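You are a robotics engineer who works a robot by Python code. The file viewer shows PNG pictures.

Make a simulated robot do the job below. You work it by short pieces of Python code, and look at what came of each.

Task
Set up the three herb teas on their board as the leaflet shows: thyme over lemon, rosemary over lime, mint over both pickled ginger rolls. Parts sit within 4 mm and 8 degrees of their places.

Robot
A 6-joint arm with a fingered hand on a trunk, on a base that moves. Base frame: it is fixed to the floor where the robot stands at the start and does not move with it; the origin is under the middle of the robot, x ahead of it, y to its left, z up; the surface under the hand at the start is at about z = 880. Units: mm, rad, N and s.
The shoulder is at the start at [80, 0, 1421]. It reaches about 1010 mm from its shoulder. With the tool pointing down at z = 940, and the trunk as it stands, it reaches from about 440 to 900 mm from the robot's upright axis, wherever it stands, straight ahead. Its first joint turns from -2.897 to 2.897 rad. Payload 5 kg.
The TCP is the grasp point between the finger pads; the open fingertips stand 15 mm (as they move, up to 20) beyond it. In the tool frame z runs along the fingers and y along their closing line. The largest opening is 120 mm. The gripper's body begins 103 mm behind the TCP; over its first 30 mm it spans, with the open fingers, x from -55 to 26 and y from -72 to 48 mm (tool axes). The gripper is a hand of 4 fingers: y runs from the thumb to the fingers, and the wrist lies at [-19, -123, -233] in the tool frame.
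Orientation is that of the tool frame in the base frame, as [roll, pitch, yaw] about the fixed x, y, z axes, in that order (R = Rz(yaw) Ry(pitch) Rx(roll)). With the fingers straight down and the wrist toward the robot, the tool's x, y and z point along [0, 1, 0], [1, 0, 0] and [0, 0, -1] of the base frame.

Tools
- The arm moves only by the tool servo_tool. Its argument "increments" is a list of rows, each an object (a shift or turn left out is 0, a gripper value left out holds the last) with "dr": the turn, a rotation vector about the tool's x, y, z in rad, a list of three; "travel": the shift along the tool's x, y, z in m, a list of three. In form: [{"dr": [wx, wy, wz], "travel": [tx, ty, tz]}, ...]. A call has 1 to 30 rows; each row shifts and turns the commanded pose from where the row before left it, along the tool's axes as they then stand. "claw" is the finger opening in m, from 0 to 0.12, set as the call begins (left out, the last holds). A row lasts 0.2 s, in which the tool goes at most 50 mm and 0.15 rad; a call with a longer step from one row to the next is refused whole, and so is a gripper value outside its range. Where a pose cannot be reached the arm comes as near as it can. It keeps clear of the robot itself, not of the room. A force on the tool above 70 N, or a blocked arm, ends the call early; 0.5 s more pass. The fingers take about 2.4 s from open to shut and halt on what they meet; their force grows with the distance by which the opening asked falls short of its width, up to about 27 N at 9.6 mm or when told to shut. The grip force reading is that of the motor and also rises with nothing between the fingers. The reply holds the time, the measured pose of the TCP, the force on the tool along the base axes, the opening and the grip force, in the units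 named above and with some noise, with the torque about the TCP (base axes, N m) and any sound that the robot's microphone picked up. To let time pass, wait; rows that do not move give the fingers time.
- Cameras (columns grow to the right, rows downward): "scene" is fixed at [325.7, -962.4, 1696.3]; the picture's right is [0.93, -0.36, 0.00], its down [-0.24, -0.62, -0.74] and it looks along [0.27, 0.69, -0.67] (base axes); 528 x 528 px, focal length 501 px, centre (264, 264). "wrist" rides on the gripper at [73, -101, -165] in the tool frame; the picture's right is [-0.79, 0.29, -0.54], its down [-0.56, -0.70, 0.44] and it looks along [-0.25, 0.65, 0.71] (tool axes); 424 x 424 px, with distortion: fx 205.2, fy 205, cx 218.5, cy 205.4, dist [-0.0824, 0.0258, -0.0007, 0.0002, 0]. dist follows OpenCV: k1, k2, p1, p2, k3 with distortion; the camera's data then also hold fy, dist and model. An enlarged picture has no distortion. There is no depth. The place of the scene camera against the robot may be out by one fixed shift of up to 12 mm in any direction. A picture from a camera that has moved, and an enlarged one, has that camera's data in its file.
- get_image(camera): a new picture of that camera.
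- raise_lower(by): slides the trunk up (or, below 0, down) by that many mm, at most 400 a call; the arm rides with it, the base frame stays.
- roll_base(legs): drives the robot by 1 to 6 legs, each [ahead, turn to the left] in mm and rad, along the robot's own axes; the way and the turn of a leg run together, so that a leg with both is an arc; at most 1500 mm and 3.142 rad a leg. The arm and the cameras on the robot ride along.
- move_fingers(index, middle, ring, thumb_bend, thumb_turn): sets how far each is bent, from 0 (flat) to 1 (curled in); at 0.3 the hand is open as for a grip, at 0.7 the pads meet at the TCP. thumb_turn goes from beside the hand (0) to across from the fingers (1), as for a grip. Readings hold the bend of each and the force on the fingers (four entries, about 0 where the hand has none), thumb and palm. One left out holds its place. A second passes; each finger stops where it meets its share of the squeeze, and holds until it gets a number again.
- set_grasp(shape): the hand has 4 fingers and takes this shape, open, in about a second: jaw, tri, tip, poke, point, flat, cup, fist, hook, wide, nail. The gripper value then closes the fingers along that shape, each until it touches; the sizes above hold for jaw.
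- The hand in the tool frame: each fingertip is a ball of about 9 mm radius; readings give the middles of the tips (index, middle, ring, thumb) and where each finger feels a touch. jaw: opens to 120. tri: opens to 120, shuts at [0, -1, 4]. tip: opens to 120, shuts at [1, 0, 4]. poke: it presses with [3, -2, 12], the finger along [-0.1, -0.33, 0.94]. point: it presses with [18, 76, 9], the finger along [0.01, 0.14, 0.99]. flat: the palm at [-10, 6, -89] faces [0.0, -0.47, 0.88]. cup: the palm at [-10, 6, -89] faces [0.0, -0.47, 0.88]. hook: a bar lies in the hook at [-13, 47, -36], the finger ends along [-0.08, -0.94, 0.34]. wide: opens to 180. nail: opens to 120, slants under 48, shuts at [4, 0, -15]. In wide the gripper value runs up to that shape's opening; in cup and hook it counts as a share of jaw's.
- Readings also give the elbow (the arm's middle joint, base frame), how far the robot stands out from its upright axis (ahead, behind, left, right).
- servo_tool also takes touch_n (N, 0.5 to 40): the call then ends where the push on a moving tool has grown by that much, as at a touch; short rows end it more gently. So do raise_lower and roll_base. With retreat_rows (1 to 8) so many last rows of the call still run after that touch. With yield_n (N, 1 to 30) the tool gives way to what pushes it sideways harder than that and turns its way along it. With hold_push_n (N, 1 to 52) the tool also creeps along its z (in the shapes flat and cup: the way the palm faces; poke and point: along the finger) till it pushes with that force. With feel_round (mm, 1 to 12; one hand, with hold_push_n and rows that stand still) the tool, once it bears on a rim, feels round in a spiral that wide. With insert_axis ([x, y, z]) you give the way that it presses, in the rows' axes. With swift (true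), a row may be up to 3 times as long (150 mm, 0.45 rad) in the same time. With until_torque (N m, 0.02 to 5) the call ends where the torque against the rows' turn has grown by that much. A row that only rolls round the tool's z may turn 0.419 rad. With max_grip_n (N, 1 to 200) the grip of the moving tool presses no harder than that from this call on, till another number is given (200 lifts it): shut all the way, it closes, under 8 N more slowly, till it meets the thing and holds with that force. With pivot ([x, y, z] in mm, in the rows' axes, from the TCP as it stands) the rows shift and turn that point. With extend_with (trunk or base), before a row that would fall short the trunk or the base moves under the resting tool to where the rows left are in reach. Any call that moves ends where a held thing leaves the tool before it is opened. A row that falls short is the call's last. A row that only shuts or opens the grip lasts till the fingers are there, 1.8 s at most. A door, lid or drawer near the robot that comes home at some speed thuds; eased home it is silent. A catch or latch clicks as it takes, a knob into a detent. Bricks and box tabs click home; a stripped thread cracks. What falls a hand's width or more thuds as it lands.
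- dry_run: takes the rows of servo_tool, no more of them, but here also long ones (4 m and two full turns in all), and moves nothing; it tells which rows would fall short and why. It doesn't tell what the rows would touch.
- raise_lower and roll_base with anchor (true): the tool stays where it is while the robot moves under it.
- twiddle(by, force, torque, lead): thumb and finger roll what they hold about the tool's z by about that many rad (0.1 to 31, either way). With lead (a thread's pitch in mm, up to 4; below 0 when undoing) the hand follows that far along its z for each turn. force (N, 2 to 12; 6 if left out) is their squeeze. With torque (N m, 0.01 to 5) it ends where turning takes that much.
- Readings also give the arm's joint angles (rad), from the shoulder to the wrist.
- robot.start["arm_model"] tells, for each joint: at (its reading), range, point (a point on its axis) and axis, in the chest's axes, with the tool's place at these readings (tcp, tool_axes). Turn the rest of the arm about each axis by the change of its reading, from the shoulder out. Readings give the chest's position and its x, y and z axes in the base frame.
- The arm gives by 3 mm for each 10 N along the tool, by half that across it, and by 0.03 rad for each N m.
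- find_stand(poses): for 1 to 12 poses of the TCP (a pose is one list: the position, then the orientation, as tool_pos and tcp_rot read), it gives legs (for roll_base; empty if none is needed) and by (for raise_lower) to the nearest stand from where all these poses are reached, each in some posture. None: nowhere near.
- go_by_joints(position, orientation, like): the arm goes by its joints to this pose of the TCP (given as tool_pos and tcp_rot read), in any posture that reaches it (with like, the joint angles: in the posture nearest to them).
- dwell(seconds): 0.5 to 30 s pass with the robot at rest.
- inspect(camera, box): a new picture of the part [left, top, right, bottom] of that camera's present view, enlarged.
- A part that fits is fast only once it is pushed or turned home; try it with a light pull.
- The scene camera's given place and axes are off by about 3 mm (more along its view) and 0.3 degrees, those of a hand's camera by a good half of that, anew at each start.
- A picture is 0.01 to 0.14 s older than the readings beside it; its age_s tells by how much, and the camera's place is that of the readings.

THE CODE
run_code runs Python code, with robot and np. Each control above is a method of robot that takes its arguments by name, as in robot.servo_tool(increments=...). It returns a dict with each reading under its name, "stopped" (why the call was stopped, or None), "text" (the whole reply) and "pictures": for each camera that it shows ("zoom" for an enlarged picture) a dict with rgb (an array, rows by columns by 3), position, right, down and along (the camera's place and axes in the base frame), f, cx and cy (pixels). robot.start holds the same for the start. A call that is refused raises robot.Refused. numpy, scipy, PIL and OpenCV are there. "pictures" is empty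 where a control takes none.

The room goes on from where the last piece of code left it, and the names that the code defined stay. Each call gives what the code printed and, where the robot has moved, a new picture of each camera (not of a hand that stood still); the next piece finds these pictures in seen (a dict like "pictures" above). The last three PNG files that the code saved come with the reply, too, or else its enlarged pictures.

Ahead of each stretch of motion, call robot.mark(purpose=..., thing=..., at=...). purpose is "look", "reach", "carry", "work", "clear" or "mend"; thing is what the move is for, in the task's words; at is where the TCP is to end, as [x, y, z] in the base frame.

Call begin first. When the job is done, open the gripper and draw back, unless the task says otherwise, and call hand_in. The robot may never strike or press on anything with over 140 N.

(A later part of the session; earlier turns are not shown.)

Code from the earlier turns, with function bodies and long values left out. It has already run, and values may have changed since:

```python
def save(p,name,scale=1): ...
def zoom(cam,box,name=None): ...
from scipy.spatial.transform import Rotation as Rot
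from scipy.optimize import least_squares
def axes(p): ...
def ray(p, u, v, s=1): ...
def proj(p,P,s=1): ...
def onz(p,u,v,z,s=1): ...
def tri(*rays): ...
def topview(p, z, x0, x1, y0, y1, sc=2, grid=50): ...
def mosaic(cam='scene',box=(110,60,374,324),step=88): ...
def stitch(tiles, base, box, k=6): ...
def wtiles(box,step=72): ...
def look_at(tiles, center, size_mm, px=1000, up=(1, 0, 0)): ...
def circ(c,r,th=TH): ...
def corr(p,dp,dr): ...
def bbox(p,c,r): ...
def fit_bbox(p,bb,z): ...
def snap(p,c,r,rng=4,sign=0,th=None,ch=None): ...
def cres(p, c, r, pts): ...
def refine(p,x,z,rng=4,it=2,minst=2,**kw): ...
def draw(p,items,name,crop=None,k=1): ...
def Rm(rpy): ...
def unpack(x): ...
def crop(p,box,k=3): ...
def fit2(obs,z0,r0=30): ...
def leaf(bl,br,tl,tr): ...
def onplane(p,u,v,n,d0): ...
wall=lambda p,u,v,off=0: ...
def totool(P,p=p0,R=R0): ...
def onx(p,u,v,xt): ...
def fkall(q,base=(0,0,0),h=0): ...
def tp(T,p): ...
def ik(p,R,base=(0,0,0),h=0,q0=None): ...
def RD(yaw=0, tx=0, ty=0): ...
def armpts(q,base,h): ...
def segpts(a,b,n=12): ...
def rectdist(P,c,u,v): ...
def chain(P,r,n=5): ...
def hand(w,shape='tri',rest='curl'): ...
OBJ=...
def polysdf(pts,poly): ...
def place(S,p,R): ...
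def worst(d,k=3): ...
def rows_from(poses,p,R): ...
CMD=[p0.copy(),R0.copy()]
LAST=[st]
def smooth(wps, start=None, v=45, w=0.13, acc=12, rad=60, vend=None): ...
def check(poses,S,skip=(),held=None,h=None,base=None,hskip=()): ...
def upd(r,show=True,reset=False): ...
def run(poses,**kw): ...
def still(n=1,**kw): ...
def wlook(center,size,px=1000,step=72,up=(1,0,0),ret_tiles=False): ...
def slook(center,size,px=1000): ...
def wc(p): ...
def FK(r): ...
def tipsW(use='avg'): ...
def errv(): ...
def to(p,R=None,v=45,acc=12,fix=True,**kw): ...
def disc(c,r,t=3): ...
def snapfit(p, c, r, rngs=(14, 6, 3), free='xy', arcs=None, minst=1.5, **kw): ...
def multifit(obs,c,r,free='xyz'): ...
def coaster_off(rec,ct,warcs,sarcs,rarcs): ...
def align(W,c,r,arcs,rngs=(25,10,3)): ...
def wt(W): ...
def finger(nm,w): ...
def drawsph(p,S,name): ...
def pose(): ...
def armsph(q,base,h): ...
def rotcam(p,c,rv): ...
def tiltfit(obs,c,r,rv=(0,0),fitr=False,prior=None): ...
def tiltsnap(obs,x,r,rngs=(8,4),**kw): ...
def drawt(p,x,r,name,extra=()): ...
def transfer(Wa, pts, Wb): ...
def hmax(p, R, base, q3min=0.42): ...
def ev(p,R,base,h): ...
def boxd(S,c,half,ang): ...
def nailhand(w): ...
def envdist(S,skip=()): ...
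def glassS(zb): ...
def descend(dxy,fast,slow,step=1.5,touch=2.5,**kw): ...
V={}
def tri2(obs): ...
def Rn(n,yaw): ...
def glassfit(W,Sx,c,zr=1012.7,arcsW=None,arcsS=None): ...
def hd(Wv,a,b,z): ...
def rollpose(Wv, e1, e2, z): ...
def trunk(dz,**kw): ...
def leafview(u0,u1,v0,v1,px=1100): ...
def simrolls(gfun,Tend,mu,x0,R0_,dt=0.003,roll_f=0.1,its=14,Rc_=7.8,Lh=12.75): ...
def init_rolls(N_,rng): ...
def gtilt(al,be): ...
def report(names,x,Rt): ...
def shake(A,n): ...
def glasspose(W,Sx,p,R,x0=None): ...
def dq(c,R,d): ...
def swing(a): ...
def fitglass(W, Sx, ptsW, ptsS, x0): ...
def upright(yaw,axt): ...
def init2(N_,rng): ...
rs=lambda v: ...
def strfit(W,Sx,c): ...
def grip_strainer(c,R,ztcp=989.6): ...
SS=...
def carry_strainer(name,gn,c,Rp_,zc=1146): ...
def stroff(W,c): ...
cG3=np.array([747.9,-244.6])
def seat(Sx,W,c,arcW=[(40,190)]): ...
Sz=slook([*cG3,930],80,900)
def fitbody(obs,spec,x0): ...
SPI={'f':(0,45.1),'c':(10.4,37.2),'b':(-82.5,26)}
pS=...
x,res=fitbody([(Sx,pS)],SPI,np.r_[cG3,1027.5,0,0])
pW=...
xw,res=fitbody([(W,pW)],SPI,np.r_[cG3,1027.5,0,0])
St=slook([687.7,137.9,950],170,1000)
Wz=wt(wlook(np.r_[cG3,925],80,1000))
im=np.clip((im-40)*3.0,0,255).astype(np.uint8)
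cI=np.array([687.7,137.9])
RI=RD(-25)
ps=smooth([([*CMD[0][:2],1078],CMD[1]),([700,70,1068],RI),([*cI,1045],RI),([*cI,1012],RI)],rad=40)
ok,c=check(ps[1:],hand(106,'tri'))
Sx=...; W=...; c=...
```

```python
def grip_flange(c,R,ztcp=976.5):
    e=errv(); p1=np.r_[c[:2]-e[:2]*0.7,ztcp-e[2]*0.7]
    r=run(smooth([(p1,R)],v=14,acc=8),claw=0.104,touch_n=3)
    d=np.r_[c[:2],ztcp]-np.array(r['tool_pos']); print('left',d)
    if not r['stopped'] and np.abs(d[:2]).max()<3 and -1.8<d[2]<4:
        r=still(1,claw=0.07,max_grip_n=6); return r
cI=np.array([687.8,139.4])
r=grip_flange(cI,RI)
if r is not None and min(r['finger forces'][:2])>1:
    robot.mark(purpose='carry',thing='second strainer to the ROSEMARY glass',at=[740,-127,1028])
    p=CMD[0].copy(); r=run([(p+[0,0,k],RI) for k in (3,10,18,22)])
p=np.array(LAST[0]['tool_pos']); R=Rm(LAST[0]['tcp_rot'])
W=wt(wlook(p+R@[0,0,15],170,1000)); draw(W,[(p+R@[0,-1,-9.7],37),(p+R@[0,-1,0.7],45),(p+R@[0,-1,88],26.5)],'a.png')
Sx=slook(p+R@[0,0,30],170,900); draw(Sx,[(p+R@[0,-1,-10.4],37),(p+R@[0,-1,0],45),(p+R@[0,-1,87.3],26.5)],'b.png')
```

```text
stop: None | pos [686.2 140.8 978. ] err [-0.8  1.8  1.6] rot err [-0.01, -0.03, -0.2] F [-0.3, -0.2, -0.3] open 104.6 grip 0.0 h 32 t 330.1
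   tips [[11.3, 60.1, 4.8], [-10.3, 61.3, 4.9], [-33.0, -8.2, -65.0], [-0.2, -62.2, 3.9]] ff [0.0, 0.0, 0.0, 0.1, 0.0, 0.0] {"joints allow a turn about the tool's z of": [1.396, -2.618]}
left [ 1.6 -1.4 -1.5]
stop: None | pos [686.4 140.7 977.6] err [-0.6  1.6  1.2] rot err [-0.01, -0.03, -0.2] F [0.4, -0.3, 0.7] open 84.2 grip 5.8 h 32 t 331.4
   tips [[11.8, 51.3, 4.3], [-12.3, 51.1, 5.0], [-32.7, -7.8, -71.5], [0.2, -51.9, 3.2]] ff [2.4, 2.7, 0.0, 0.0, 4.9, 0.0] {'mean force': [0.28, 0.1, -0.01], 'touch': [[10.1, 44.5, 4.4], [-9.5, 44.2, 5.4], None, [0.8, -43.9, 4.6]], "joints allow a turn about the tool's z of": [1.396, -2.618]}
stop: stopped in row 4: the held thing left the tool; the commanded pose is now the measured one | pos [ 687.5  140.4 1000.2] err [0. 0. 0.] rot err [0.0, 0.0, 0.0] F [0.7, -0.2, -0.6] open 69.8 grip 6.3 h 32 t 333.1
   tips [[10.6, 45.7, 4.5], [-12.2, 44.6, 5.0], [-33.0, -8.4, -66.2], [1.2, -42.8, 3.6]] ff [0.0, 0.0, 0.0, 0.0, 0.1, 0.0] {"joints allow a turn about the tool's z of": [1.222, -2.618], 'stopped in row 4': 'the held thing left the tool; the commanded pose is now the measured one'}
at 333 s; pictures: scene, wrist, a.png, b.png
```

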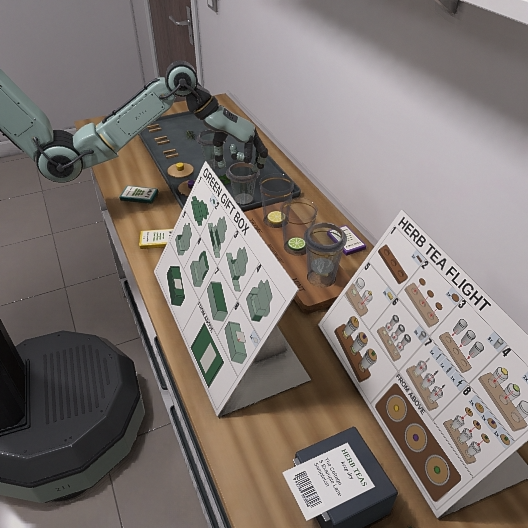

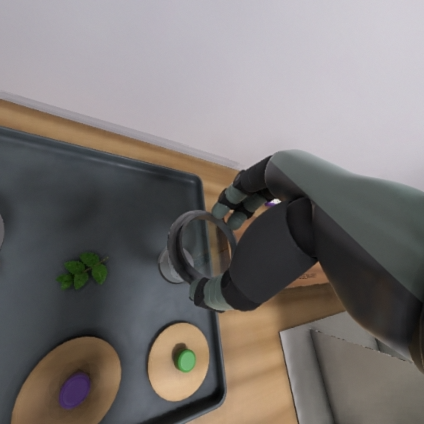

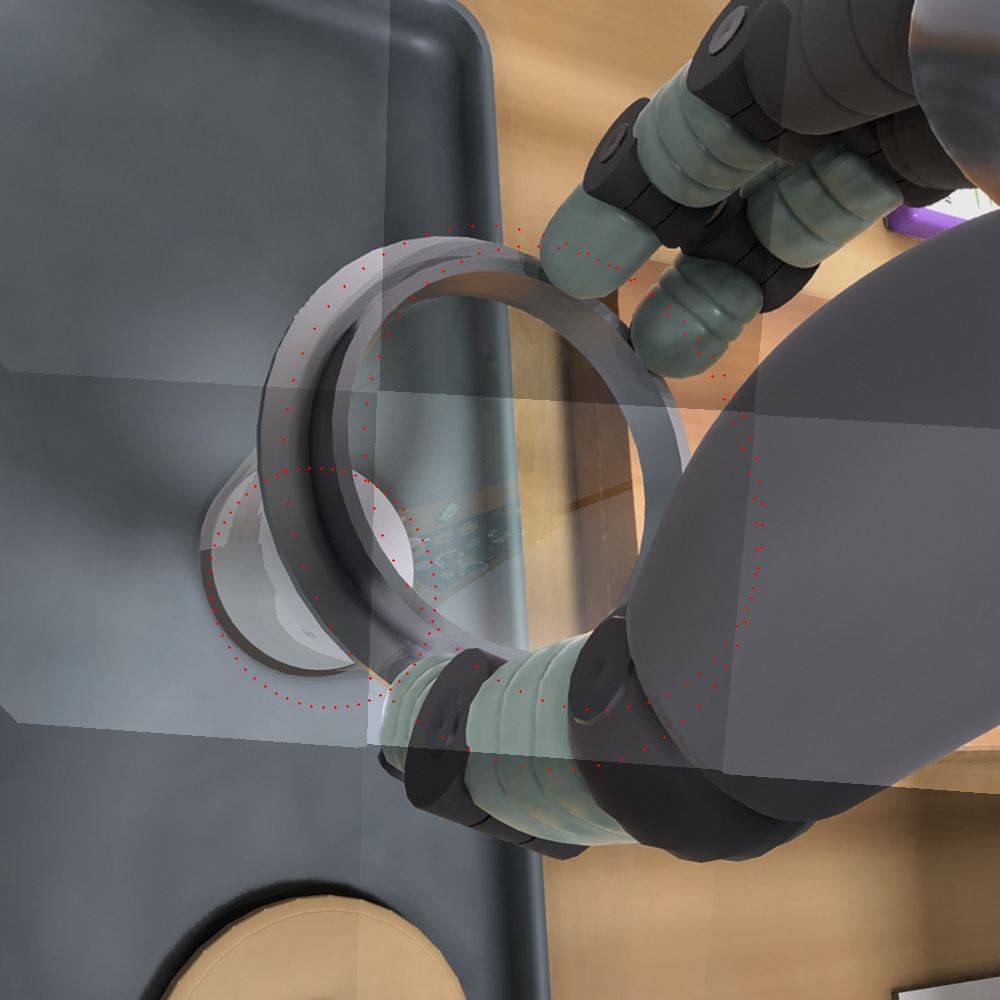

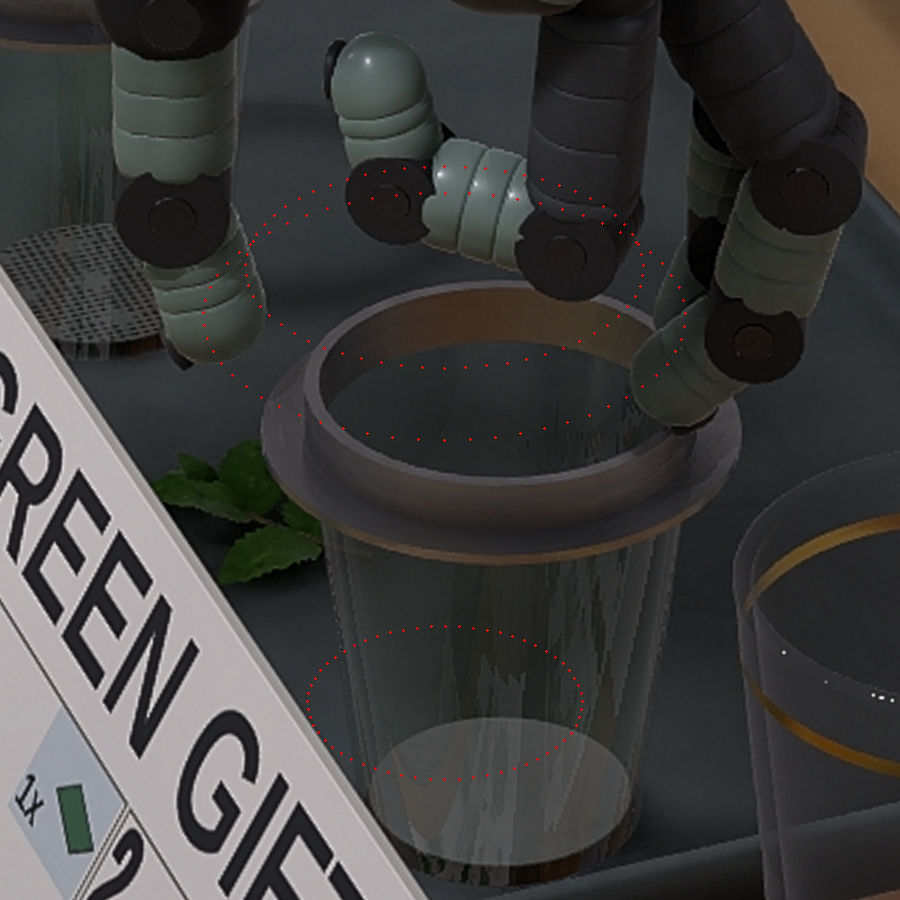

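```python
c0=onz(Sx,501,382,987)[:2]; print(c0)
a,b,c=strfit(W,Sx,c0); draw(W,[([*b[:2],986],37),([*b[:2],975.5],45)],'a.png')
```

```text
[695.7 134.7]
wrist flange xyz (array([695.3, 137.2, 977.8,  45. ]), (80, 114, 0.6)) xy (array([696. , 136.4, 975.5,  45. ]), (69, 114, 0.48)) scene collar (array([695.9, 134.9, 987. ,  37.2]), (82, 107, 0.49))
at 333 s; pictures: a.png
```

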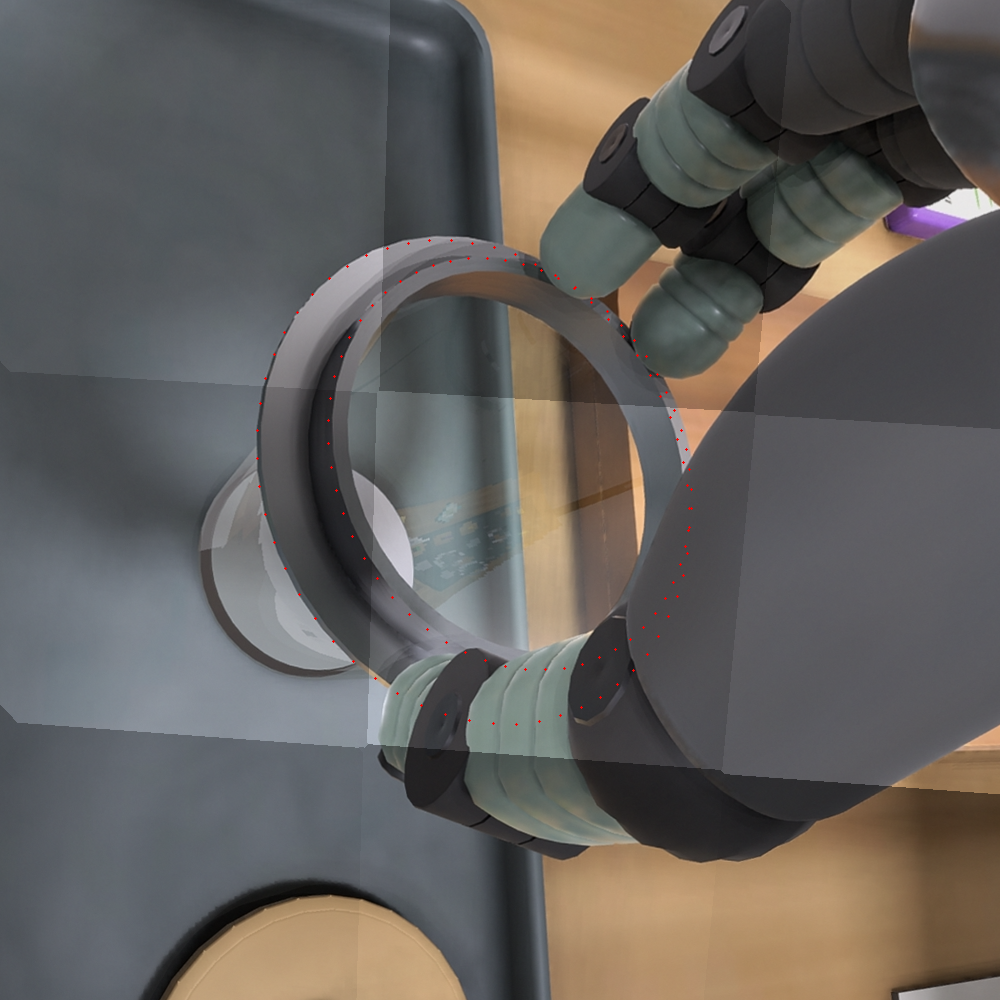

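```python
c=np.array([696.0,136.3])
W=wt(wlook([*c,975],190,1000)); Sx=slook([*c,950],220,900)
draw(W,[([*c,975.5],45)],'a.png'); draw(Sx,[([*c,987],37.2),([*c,976.5],45),([*c,889],26.5)],'b.png')
strfit(W,Sx,c)
S2=slook([740,-128,980],420,1000); save(S2,'c.png')
print(SS.shape, SS[:,2].min(), SS[:,2].max())
for w in (104,96,90,86): print(w, finger('index',w)[:3].round(1).tolist(), finger('thumb',w)[:3].round(1).tolist())
```

```text
wrist flange xyz (array([695.5, 137. , 977.2,  45. ]), (78, 114, 0.56)) xy (array([696.1, 136.4, 975.5,  45. ]), (65, 114, 0.51)) scene collar (array([695.9, 134.8, 987. ,  37.2]), (83, 107, 0.39))
(84, 4) 15.0 98.0
104 [[13.0, 30.0, -88.0, 13.0], [12.7, 34.4, -79.1, 12.8], [12.4, 38.9, -70.2, 12.6]] [[5.0, -38.5, -100.0, 20.0], [4.3, -40.8, -92.7, 19.0], [3.6, -43.0, -85.4, 18.0]]
96 [[13.0, 30.0, -88.0, 13.0], [12.7, 34.4, -79.1, 12.8], [12.4, 38.7, -70.2, 12.6]] [[5.0, -39.3, -100.0, 20.0], [4.3, -41.6, -92.7, 19.0], [3.6, -44.0, -85.4, 18.0]]
90 [[13.0, 30.0, -88.0, 13.0], [12.7, 34.3, -79.1, 12.8], [12.5, 38.6, -70.1, 12.6]] [[5.0, -39.9, -100.0, 20.0], [4.3, -42.3, -92.7, 19.0], [3.5, -44.7, -85.5, 18.0]]
86 [[13.0, 30.0, -88.0, 13.0], [12.8, 34.3, -79.0, 12.8], [12.5, 38.6, -70.1, 12.6]] [[5.0, -40.2, -100.0, 20.0], [4.2, -42.7, -92.8, 19.0], [3.5, -45.2, -85.5, 18.0]]
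at 333 s; pictures: a.png, b.png, c.png
```

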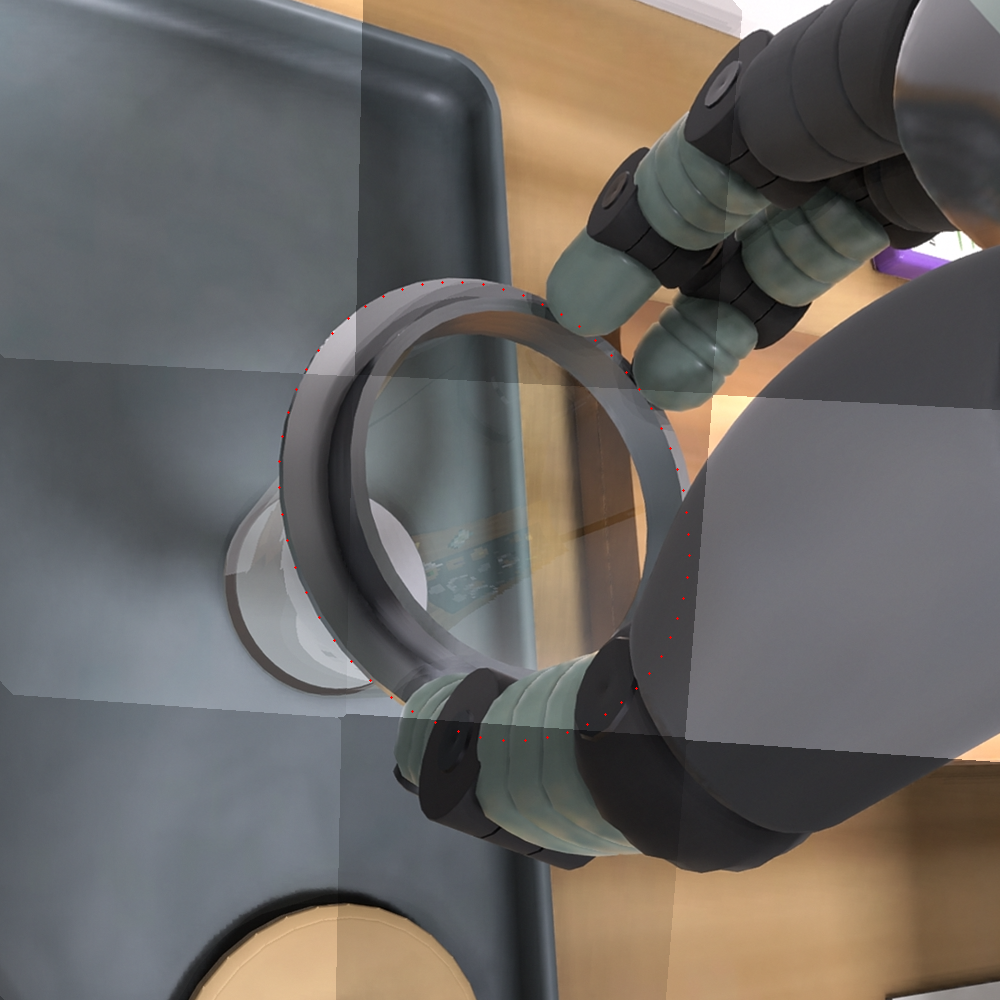

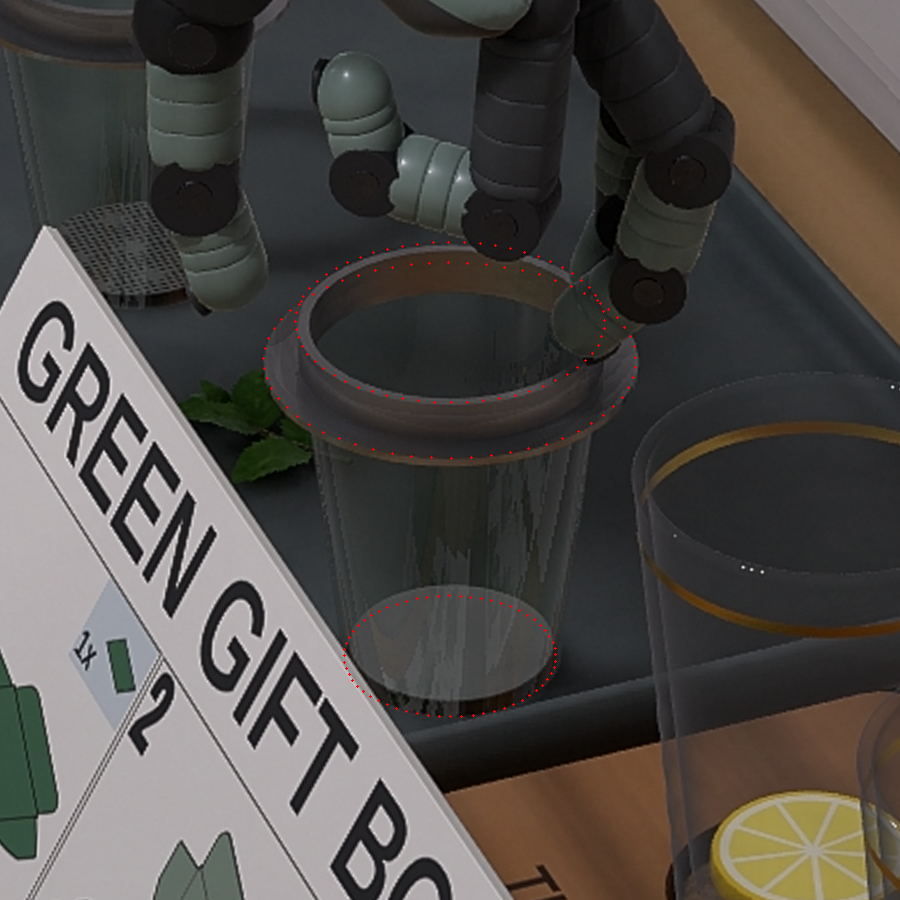

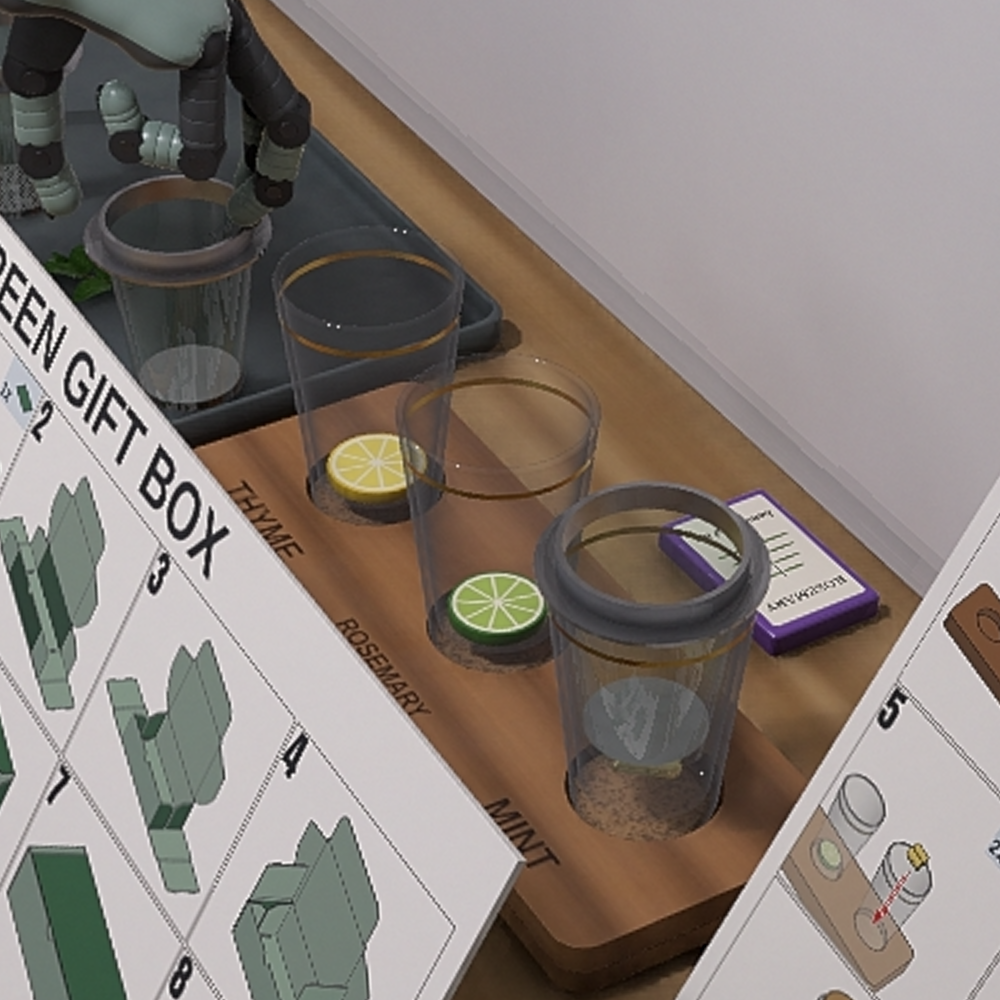

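```python
OBJ['iB']=['i',696.0,136.3,889.0]
c=np.array([696.0,136.3]); RI=RD(-25)
cg=c-(RI@[0,0.5,0])[:2]
ps=[(np.array([688.5,140,1002.5]),RI),(np.array([691,138.8,1003.5]),RI),(np.array([693.5,137.4,1003]),RI),(np.r_[cg,1001.5],RI),(np.r_[cg,998],RI)]
ok,cl=check(smooth([(np.r_[cg,971.5],RI)],start=ps[-1],v=14,acc=8),hand(104,'tri'),skip=('iB',))
robot.mark(purpose='mend',thing='second strainer',at=[float(cg[0]),float(cg[1]),971.5])
r=run(ps,claw=0.104)
if not r['stopped'] and r['opening']>98:
    r=grip_flange(cg,RI,ztcp=971.5)
    W=wt(wlook([*c,975],190,1000)); Sx=slook([*c,950],220,900)
    draw(W,[([*c,975.5],45)],'a.png'); draw(Sx,[([*c,987],37.2),([*c,976.5],45),([*c,889],26.5)],'b.png')
```

```text
rows 4 ikerr 0.0 q3min 1.69 q5max 1.49 dq 0.04 [('G1', 49.8), ('trayedge', 50.9), ('board', 59.4), ('lg', 67.5)]
stop: None | pos [695.4 135.3 998.1] err [-0.1 -1.2  0.1] rot err [-0.01, -0.03, -0.2] F [-0.4, 0.2, 0.5] open 105.5 grip 0.1 h 32 t 334.6
   tips [[11.2, 61.7, 5.0], [-11.1, 60.5, 5.3], [-32.7, -8.0, -64.8], [0.4, -62.8, 4.1]] ff [0.0, 0.0, 0.0, 0.1, 0.1, 0.0] {"joints allow a turn about the tool's z of": [1.222, -2.618]}
stop: None | pos [696.1 135.  971.3] err [ 0.5 -2.4 -0.1] rot err [-0.01, -0.03, -0.2] F [-0.8, -0.1, 0.1] open 105.5 grip 0.1 h 32 t 336.1
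   tips [[11.2, 61.7, 5.0], [-11.1, 60.5, 5.3], [-32.7, -8.0, -64.8], [0.4, -62.8, 4.1]] ff [0.1, 0.0, 0.1, 0.0, 0.0, 0.1] {"joints allow a turn about the tool's z of": [1.571, -2.443]}
left [-0.6  1.5  0.2]
stop: None | pos [696.  135.1 971. ] err [ 0.4 -2.3 -0.4] rot err [-0.01, -0.03, -0.2] F [-0.7, -0.6, 0.3] open 80.9 grip 5.7 h 32 t 337.4
   tips [[11.4, 49.8, 5.2], [-11.9, 48.4, 4.4], [-33.4, -8.2, -70.0], [0.3, -51.1, 4.5]] ff [2.9, 1.7, 0.1, 0.1, 5.0, 0.0] {'mean force': [-0.11, 0.03, -0.01], 'touch': [[9.4, 44.3, -2.1], [-9.2, 45.2, -2.4], None, [0.4, -44.2, -1.0]], "joints allow a turn about the tool's z of": [1.571, -2.443]}
at 337 s; pictures: scene, wrist, a.png, b.png
```

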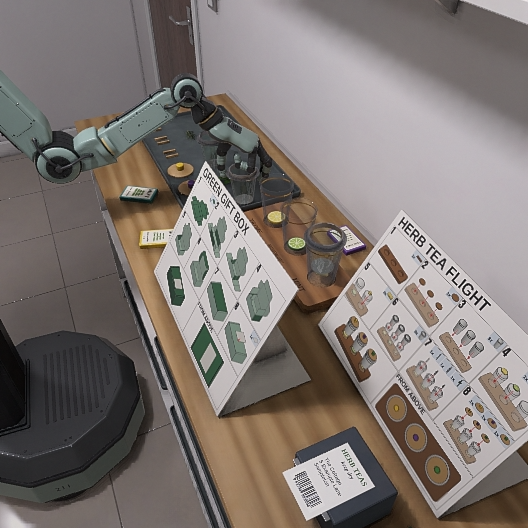

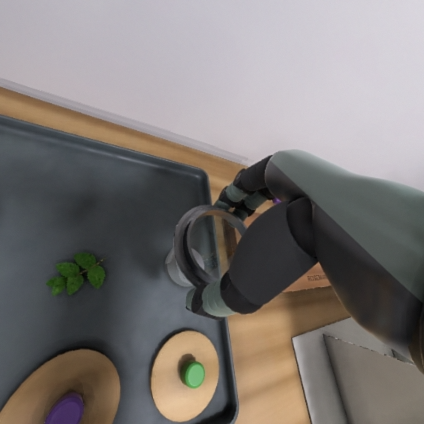

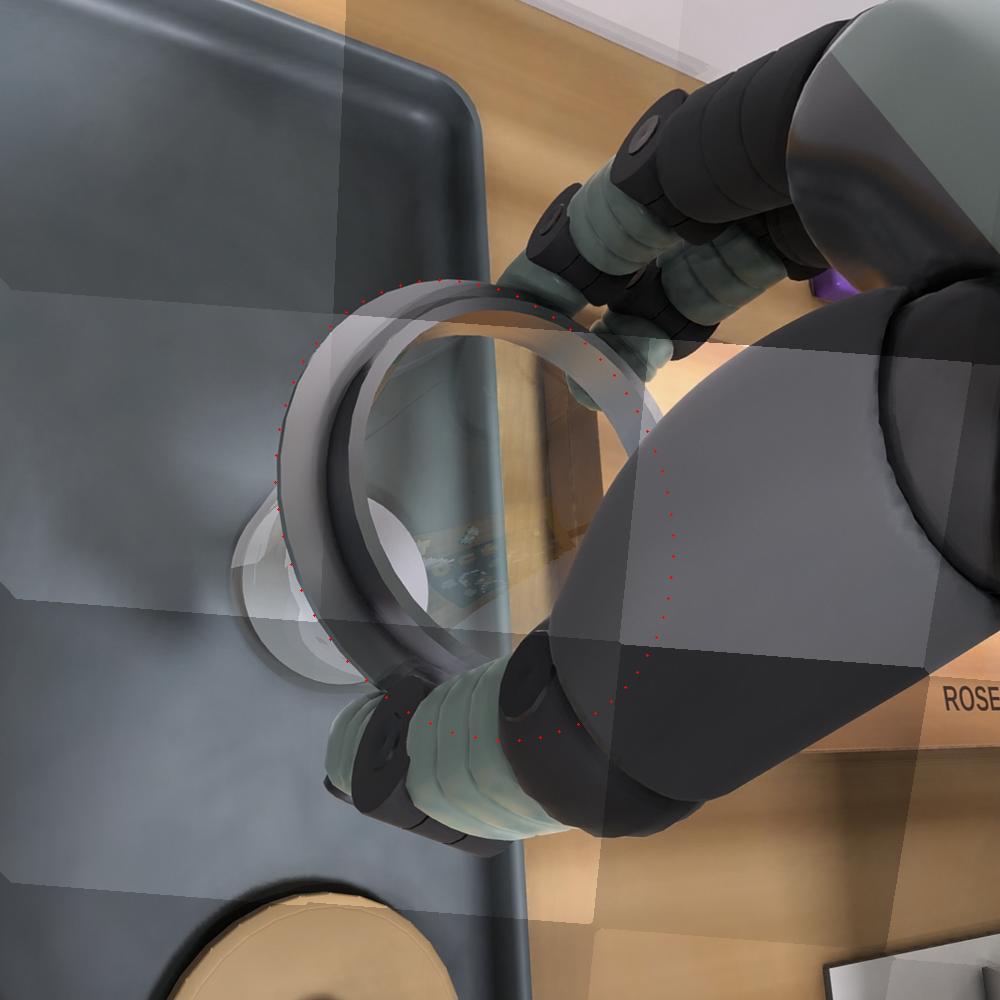

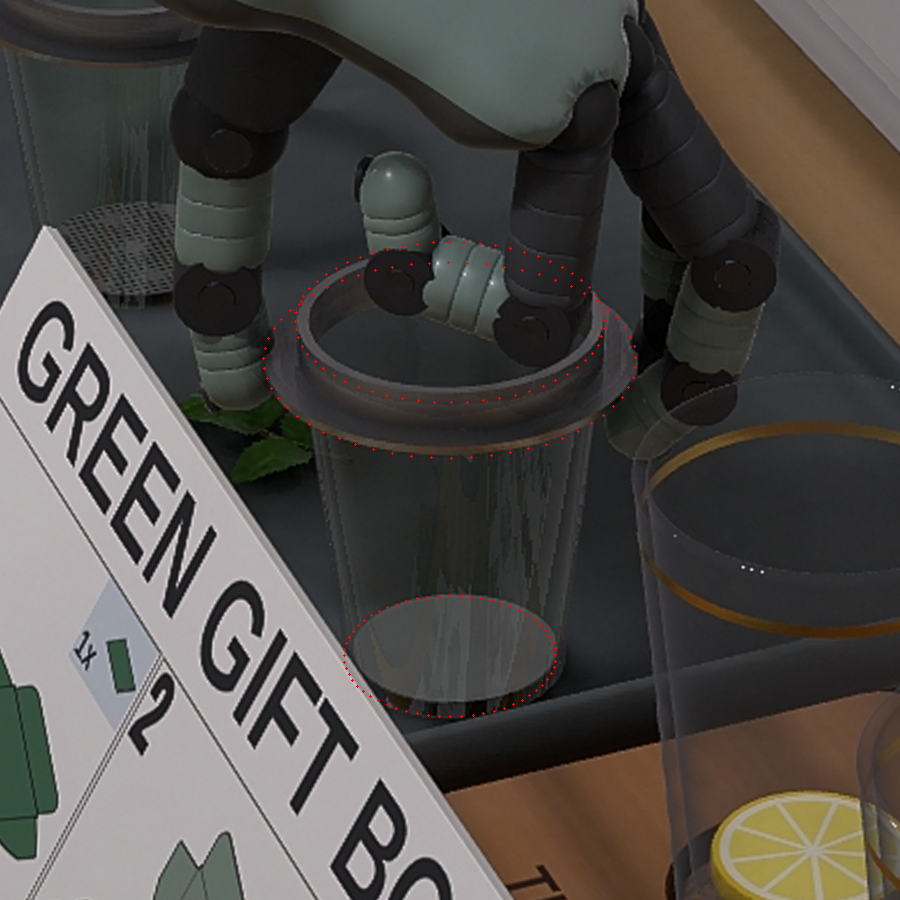

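```python
c2=np.array([740.0,-126.5])
robot.mark(purpose='carry',thing='second strainer',at=[740.0,-126.5,1026.0])
r=run(smooth([(CMD[0]+[0,0,30],CMD[1])],v=14,acc=5))
p=np.array(r['tool_pos']); R=Rm(r['tcp_rot'])
W=wt(wlook(p+R@[0,0,20],190,1000)); Sx=slook(p+R@[0,0,30],220,900)
draw(W,[(p+R@[0,0,-3],45)],'a.png'); draw(Sx,[(p+R@[0,0,-15],37.2),(p+R@[0,0,-5],45),(p+R@[0,0,82],26.5)],'b.png')
```

```text
stop: None | pos [ 695.2  136.4 1000.8] err [-0.4 -1.  -0.6] rot err [0.09, -0.08, -0.2] F [-0.2, -0.2, -0.1] open 80.9 grip 6.2 h 32 t 338.9
   tips [[11.5, 49.4, 3.9], [-11.8, 45.9, 4.3], [-32.7, -5.1, -77.0], [0.3, -51.1, 4.5]] ff [3.8, 1.3, 0.0, 0.0, 5.3, 0.0] {'touch': [[9.3, 44.9, -2.6], [-8.7, 45.0, -4.8], None, [0.1, -43.8, -0.7]], "joints allow a turn about the tool's z of": [1.222, -2.618]}
at 339 s; pictures: scene, wrist, a.png, b.png
```

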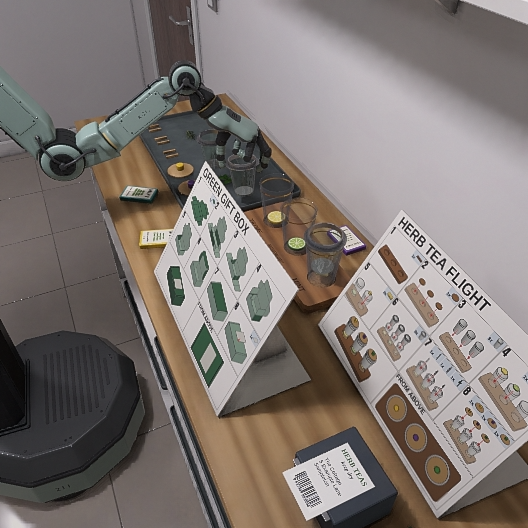

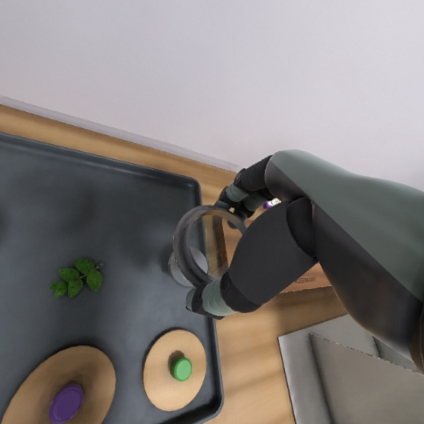

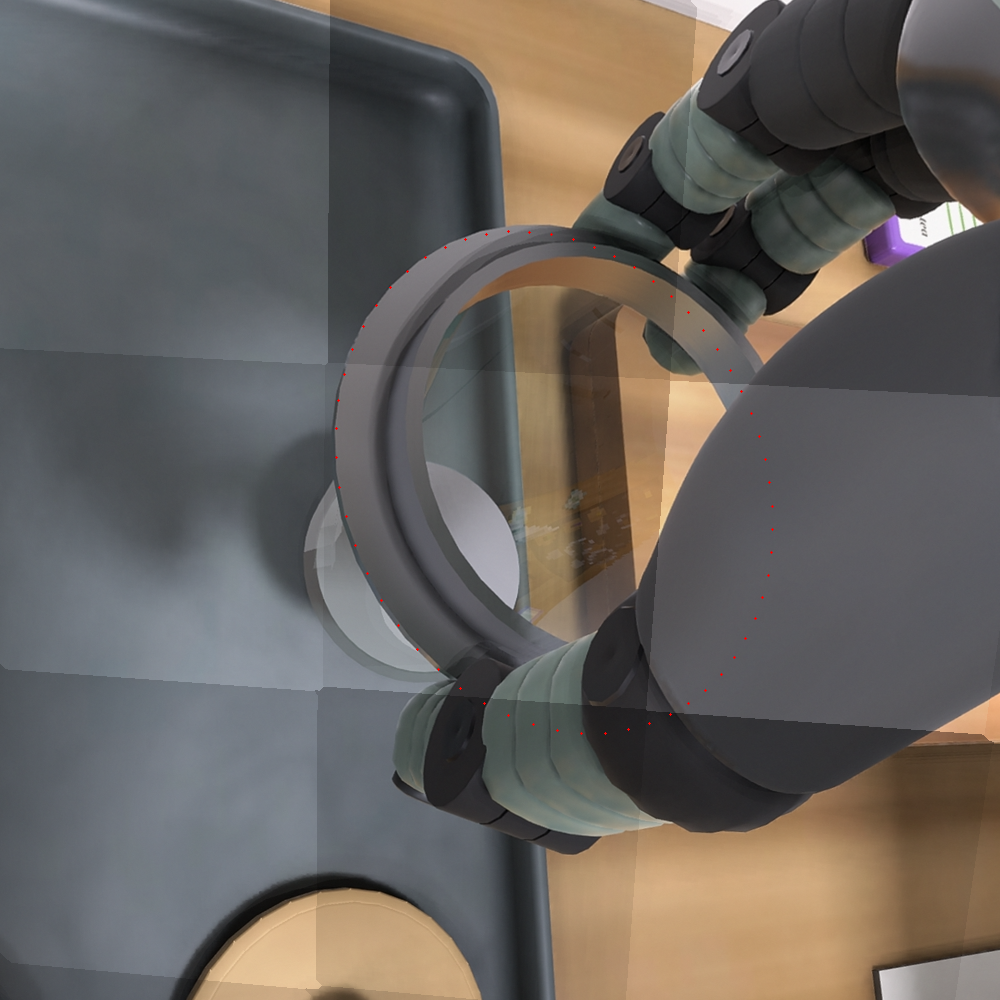

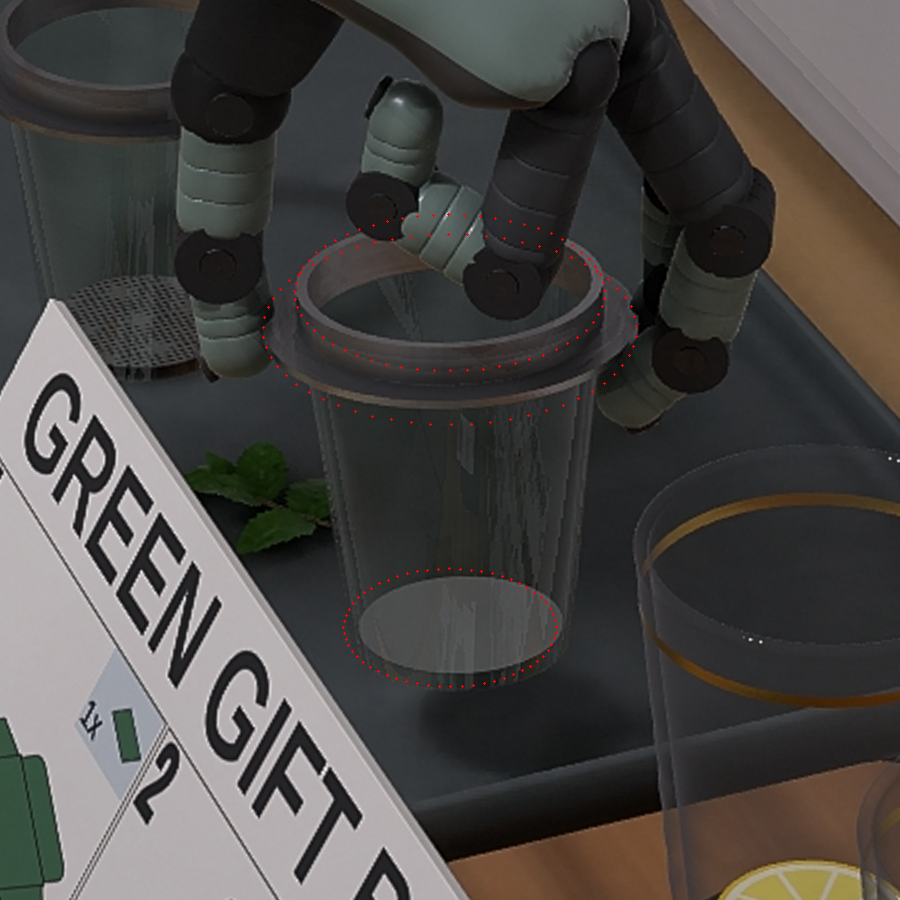

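```python
def axis_from_touch(r):
    t=r['touch']; A,B,C=[np.array(t[i],float) for i in (0,1,3)]
    n=np.cross(A-C,B-C); n/=np.linalg.norm(n); n*=np.sign(n[2])
    # circle centre in plane
    M=np.array([2*(A-C),2*(B-C),n]); b=np.array([A@A-C@C,B@B-C@C,n@C]); return np.linalg.solve(M,b),n
def upright(yaw,a):
    v=np.cross(a,[0,0,1.]); ang=np.arcsin(np.linalg.norm(v)); return RD(yaw)@Rot.from_rotvec(v/np.linalg.norm(v)*ang).as_matrix()
def strheld(c0,a):
    Q=RD(0).T@upright(0,a)   # maps a->z
    S=SS.copy(); S[:,:3]=(SS[:,:3]-[0,-1,14])@Q+c0; return S
c0,a=axis_from_touch(LAST[0]); print(c0,a.round(3))
c0=np.array([0.5,0.8,-3.0]); a=np.array([-0.11,0.03,1]); a/=np.linalg.norm(a)
R2=upright(-20,a); print((R2@a).round(3))
OBJ.pop('iB',None); OBJ['G2'][0]='go'
T=np.r_[c2,1085]-R2@c0
ps=smooth([([*CMD[0][:2],1136],CMD[1]),([*T[:2],1136],R2),(T,R2)],rad=22,v=45,acc=12)
ok,cl=check(ps,hand(80,'tri'),held=strheld(c0,a))
if ok and cl>4:
    r=run(ps)
    p=np.array(r['tool_pos']); R=Rm(r['tcp_rot'])
    if not r['stopped']:
        c0n,an=axis_from_touch(r); print(c0n,an.round(3),'world',p+R@c0n,(R@an).round(3))
    W=wt(wlook(p+R@[0,0,30],190,1000)); Sx=slook(p+R@[0,0,40],220,900)
    draw(W,[(p+R@c0,45),(np.r_[c2,1012],41)],'a.png'); draw(Sx,[(p+R@c0+[0,0,3],45),(p+R@c0-[0,0,84],26.5),(np.r_[c2,1012.7],41)],'b.png')
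```

```text
[-0.1  1.  -2.3] [-0.1  0.   1. ]
[ 0.  0. -1.]
rows 14 ikerr 0.0 q3min 1.30 q5max 1.82 dq 0.12 [('held-G2', 8.0), ('held-G1', 24.9), ('held-trayedge', 27.0), ('G2', 39.9)]
stop: None | pos [ 739.9 -126.5 1081.8] err [ 0.8 -0.1 -0.2] rot err [-0.06, 0.24, -0.1] F [0.9, 0.3, -1.0] open 80.7 grip 5.8 h 32 t 342.1
   tips [[11.5, 49.4, 3.9], [-12.0, 45.0, 4.2], [-32.7, -5.1, -77.0], [0.3, -51.1, 4.5]] ff [4.1, 0.5, 0.1, 0.0, 4.6, 0.0] {'touch': [[9.7, 46.3, -3.7], [-9.3, 45.5, -5.5], None, [0.6, -42.6, -0.2]], "joints allow a turn about the tool's z of": [1.571, -1.047]}
[ 1.8  2.2 -2.3] [-0.1  0.   1. ] world [ 742.6 -125.8 1084.2] [ 0.  0. -1.]
at 342 s; pictures: scene, wrist, a.png, b.png
```

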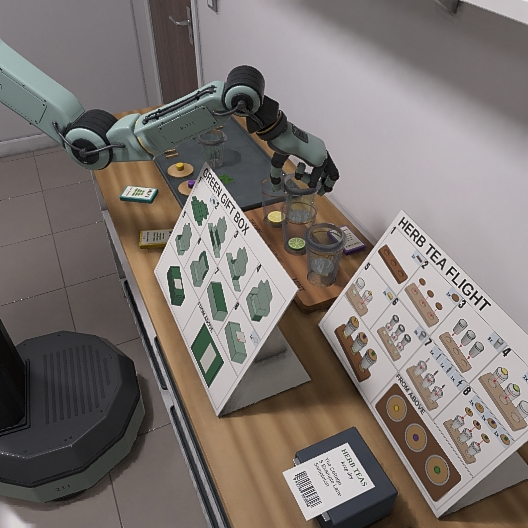

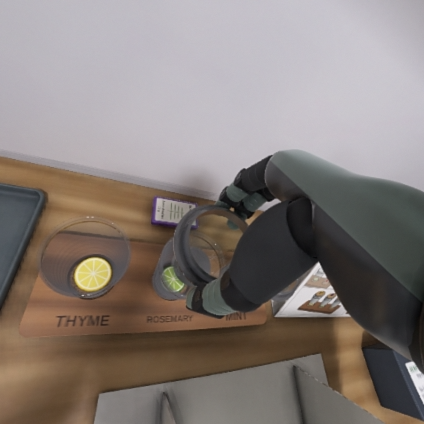

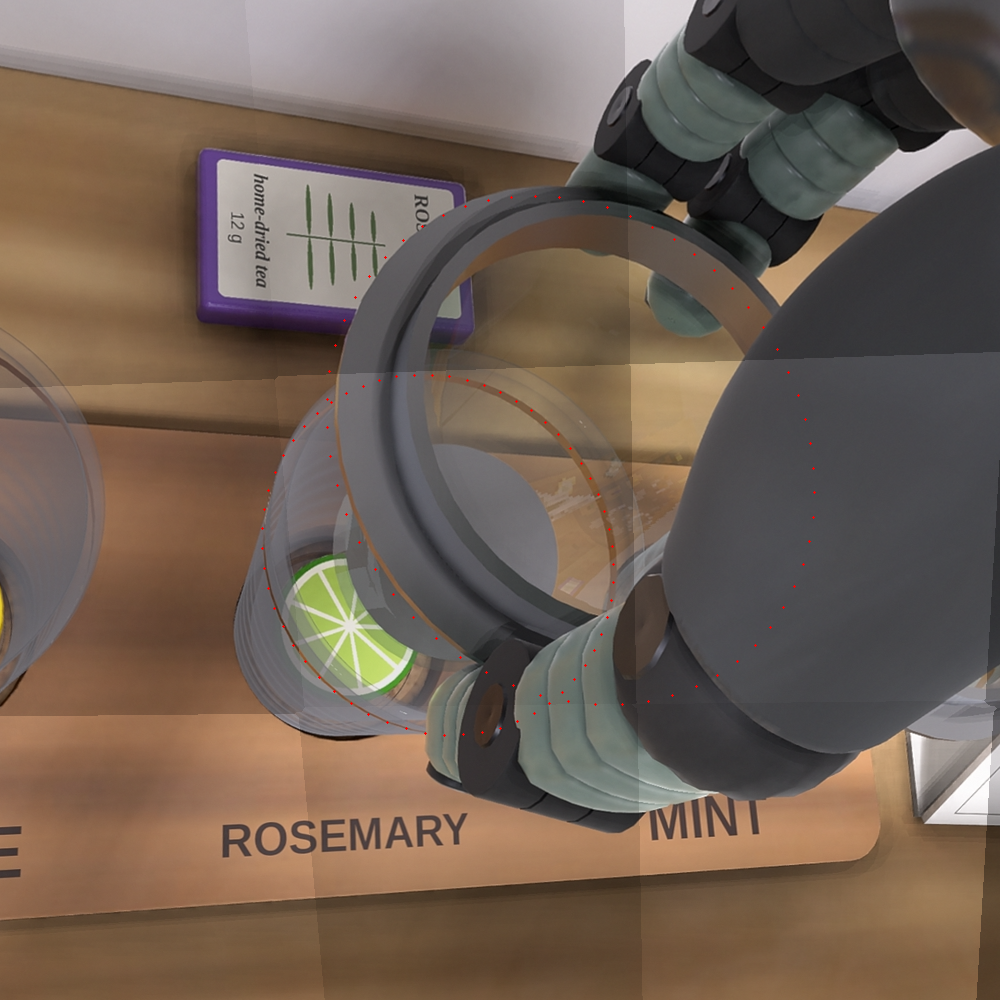

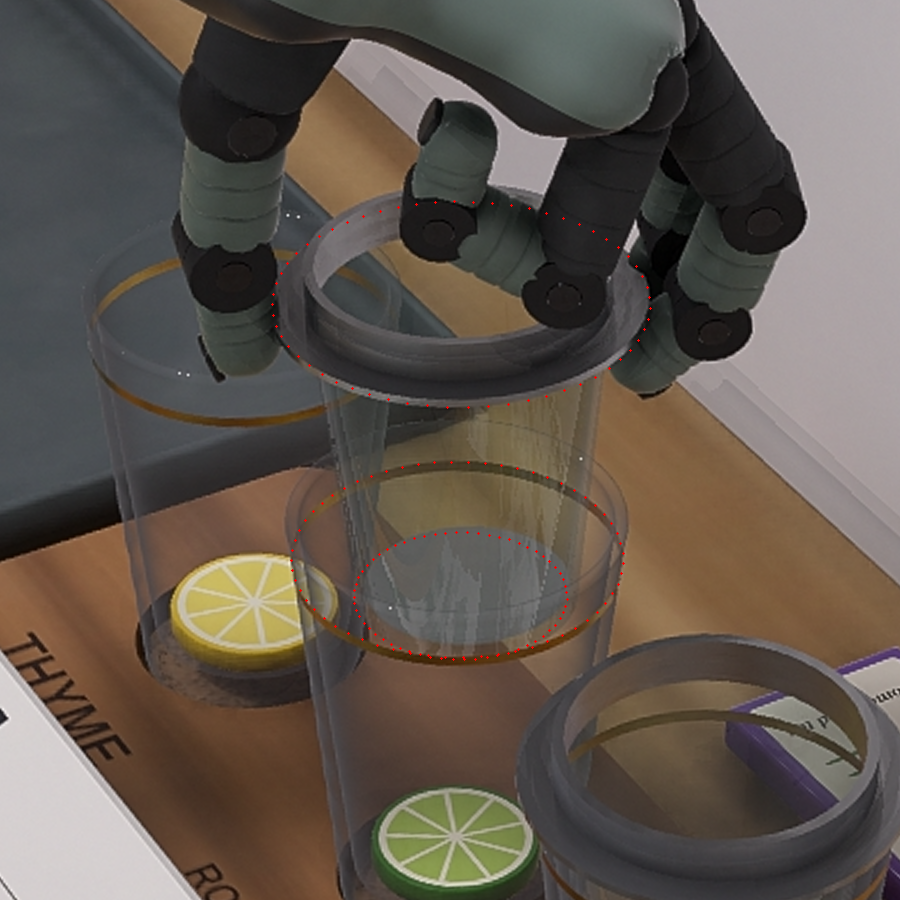

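```python
r=run(smooth([(CMD[0]+[-1.0,0,-38],CMD[1])],v=14,acc=7,vend=4))
if not r['stopped']:
    r=descend([0,0],12,10.5,step=1.5,touch=2.0,claw=0.078)
p=np.array(r['tool_pos']); R=Rm(r['tcp_rot'])
W=wt(wlook(p+R@[0,0,10],170,1000)); Sx=slook([*c2,1010],200,900)
draw(W,[(np.r_[c2,1027],45),(np.r_[c2,1012],41)],'a.png'); draw(Sx,[(np.r_[c2,1027.5],45),(np.r_[c2,1012.7],41)],'b.png')
```

```text
stop: None | pos [ 738.2 -127.5 1043.6] err [ 0.1 -1.1 -0.4] rot err [-0.06, 0.24, -0.1] F [-0.3, -0.4, -1.2] open 80.7 grip 6.2 h 32 t 343.4
   tips [[11.5, 49.4, 3.9], [-12.0, 45.0, 4.2], [-32.7, -5.1, -77.0], [0.3, -51.1, 4.5]] ff [3.9, 0.5, 0.1, 0.0, 4.6, 0.0] {'touch': [[10.5, 46.0, -4.0], [-10.6, 44.3, -5.2], None, [0.2, -42.1, 0.8]], "joints allow a turn about the tool's z of": [1.571, -0.873]}
stop: stopped in row 3: the force on the tool changed by as much as was asked; the commanded pose now lies on the row's line, as far along as the tool got | pos [ 736.8 -125.7 1040. ] err [0. 0. 0.] rot err [0.0, 0.0, 0.0] F [0.6, 0.5, 0.2] open 80.7 grip 5.9 h 32 t 344.6
   tips [[11.5, 49.4, 3.9], [-12.0, 45.0, 4.2], [-32.7, -5.1, -77.0], [0.3, -51.1, 4.5]] ff [3.8, 1.4, 0.0, 0.1, 4.6, 0.0] {'touch': [[9.8, 46.1, -4.3], [-11.7, 42.7, 7.2], None, [-0.5, -43.0, -0.4]], "joints allow a turn about the tool's z of": [1.571, -0.873], 'stopped in row 3': "the force on the tool changed by as much as was asked; the commanded pose now lies on the row's line, as far along as the tool got"}
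at 345 s; pictures: scene, wrist, a.png, b.png
```

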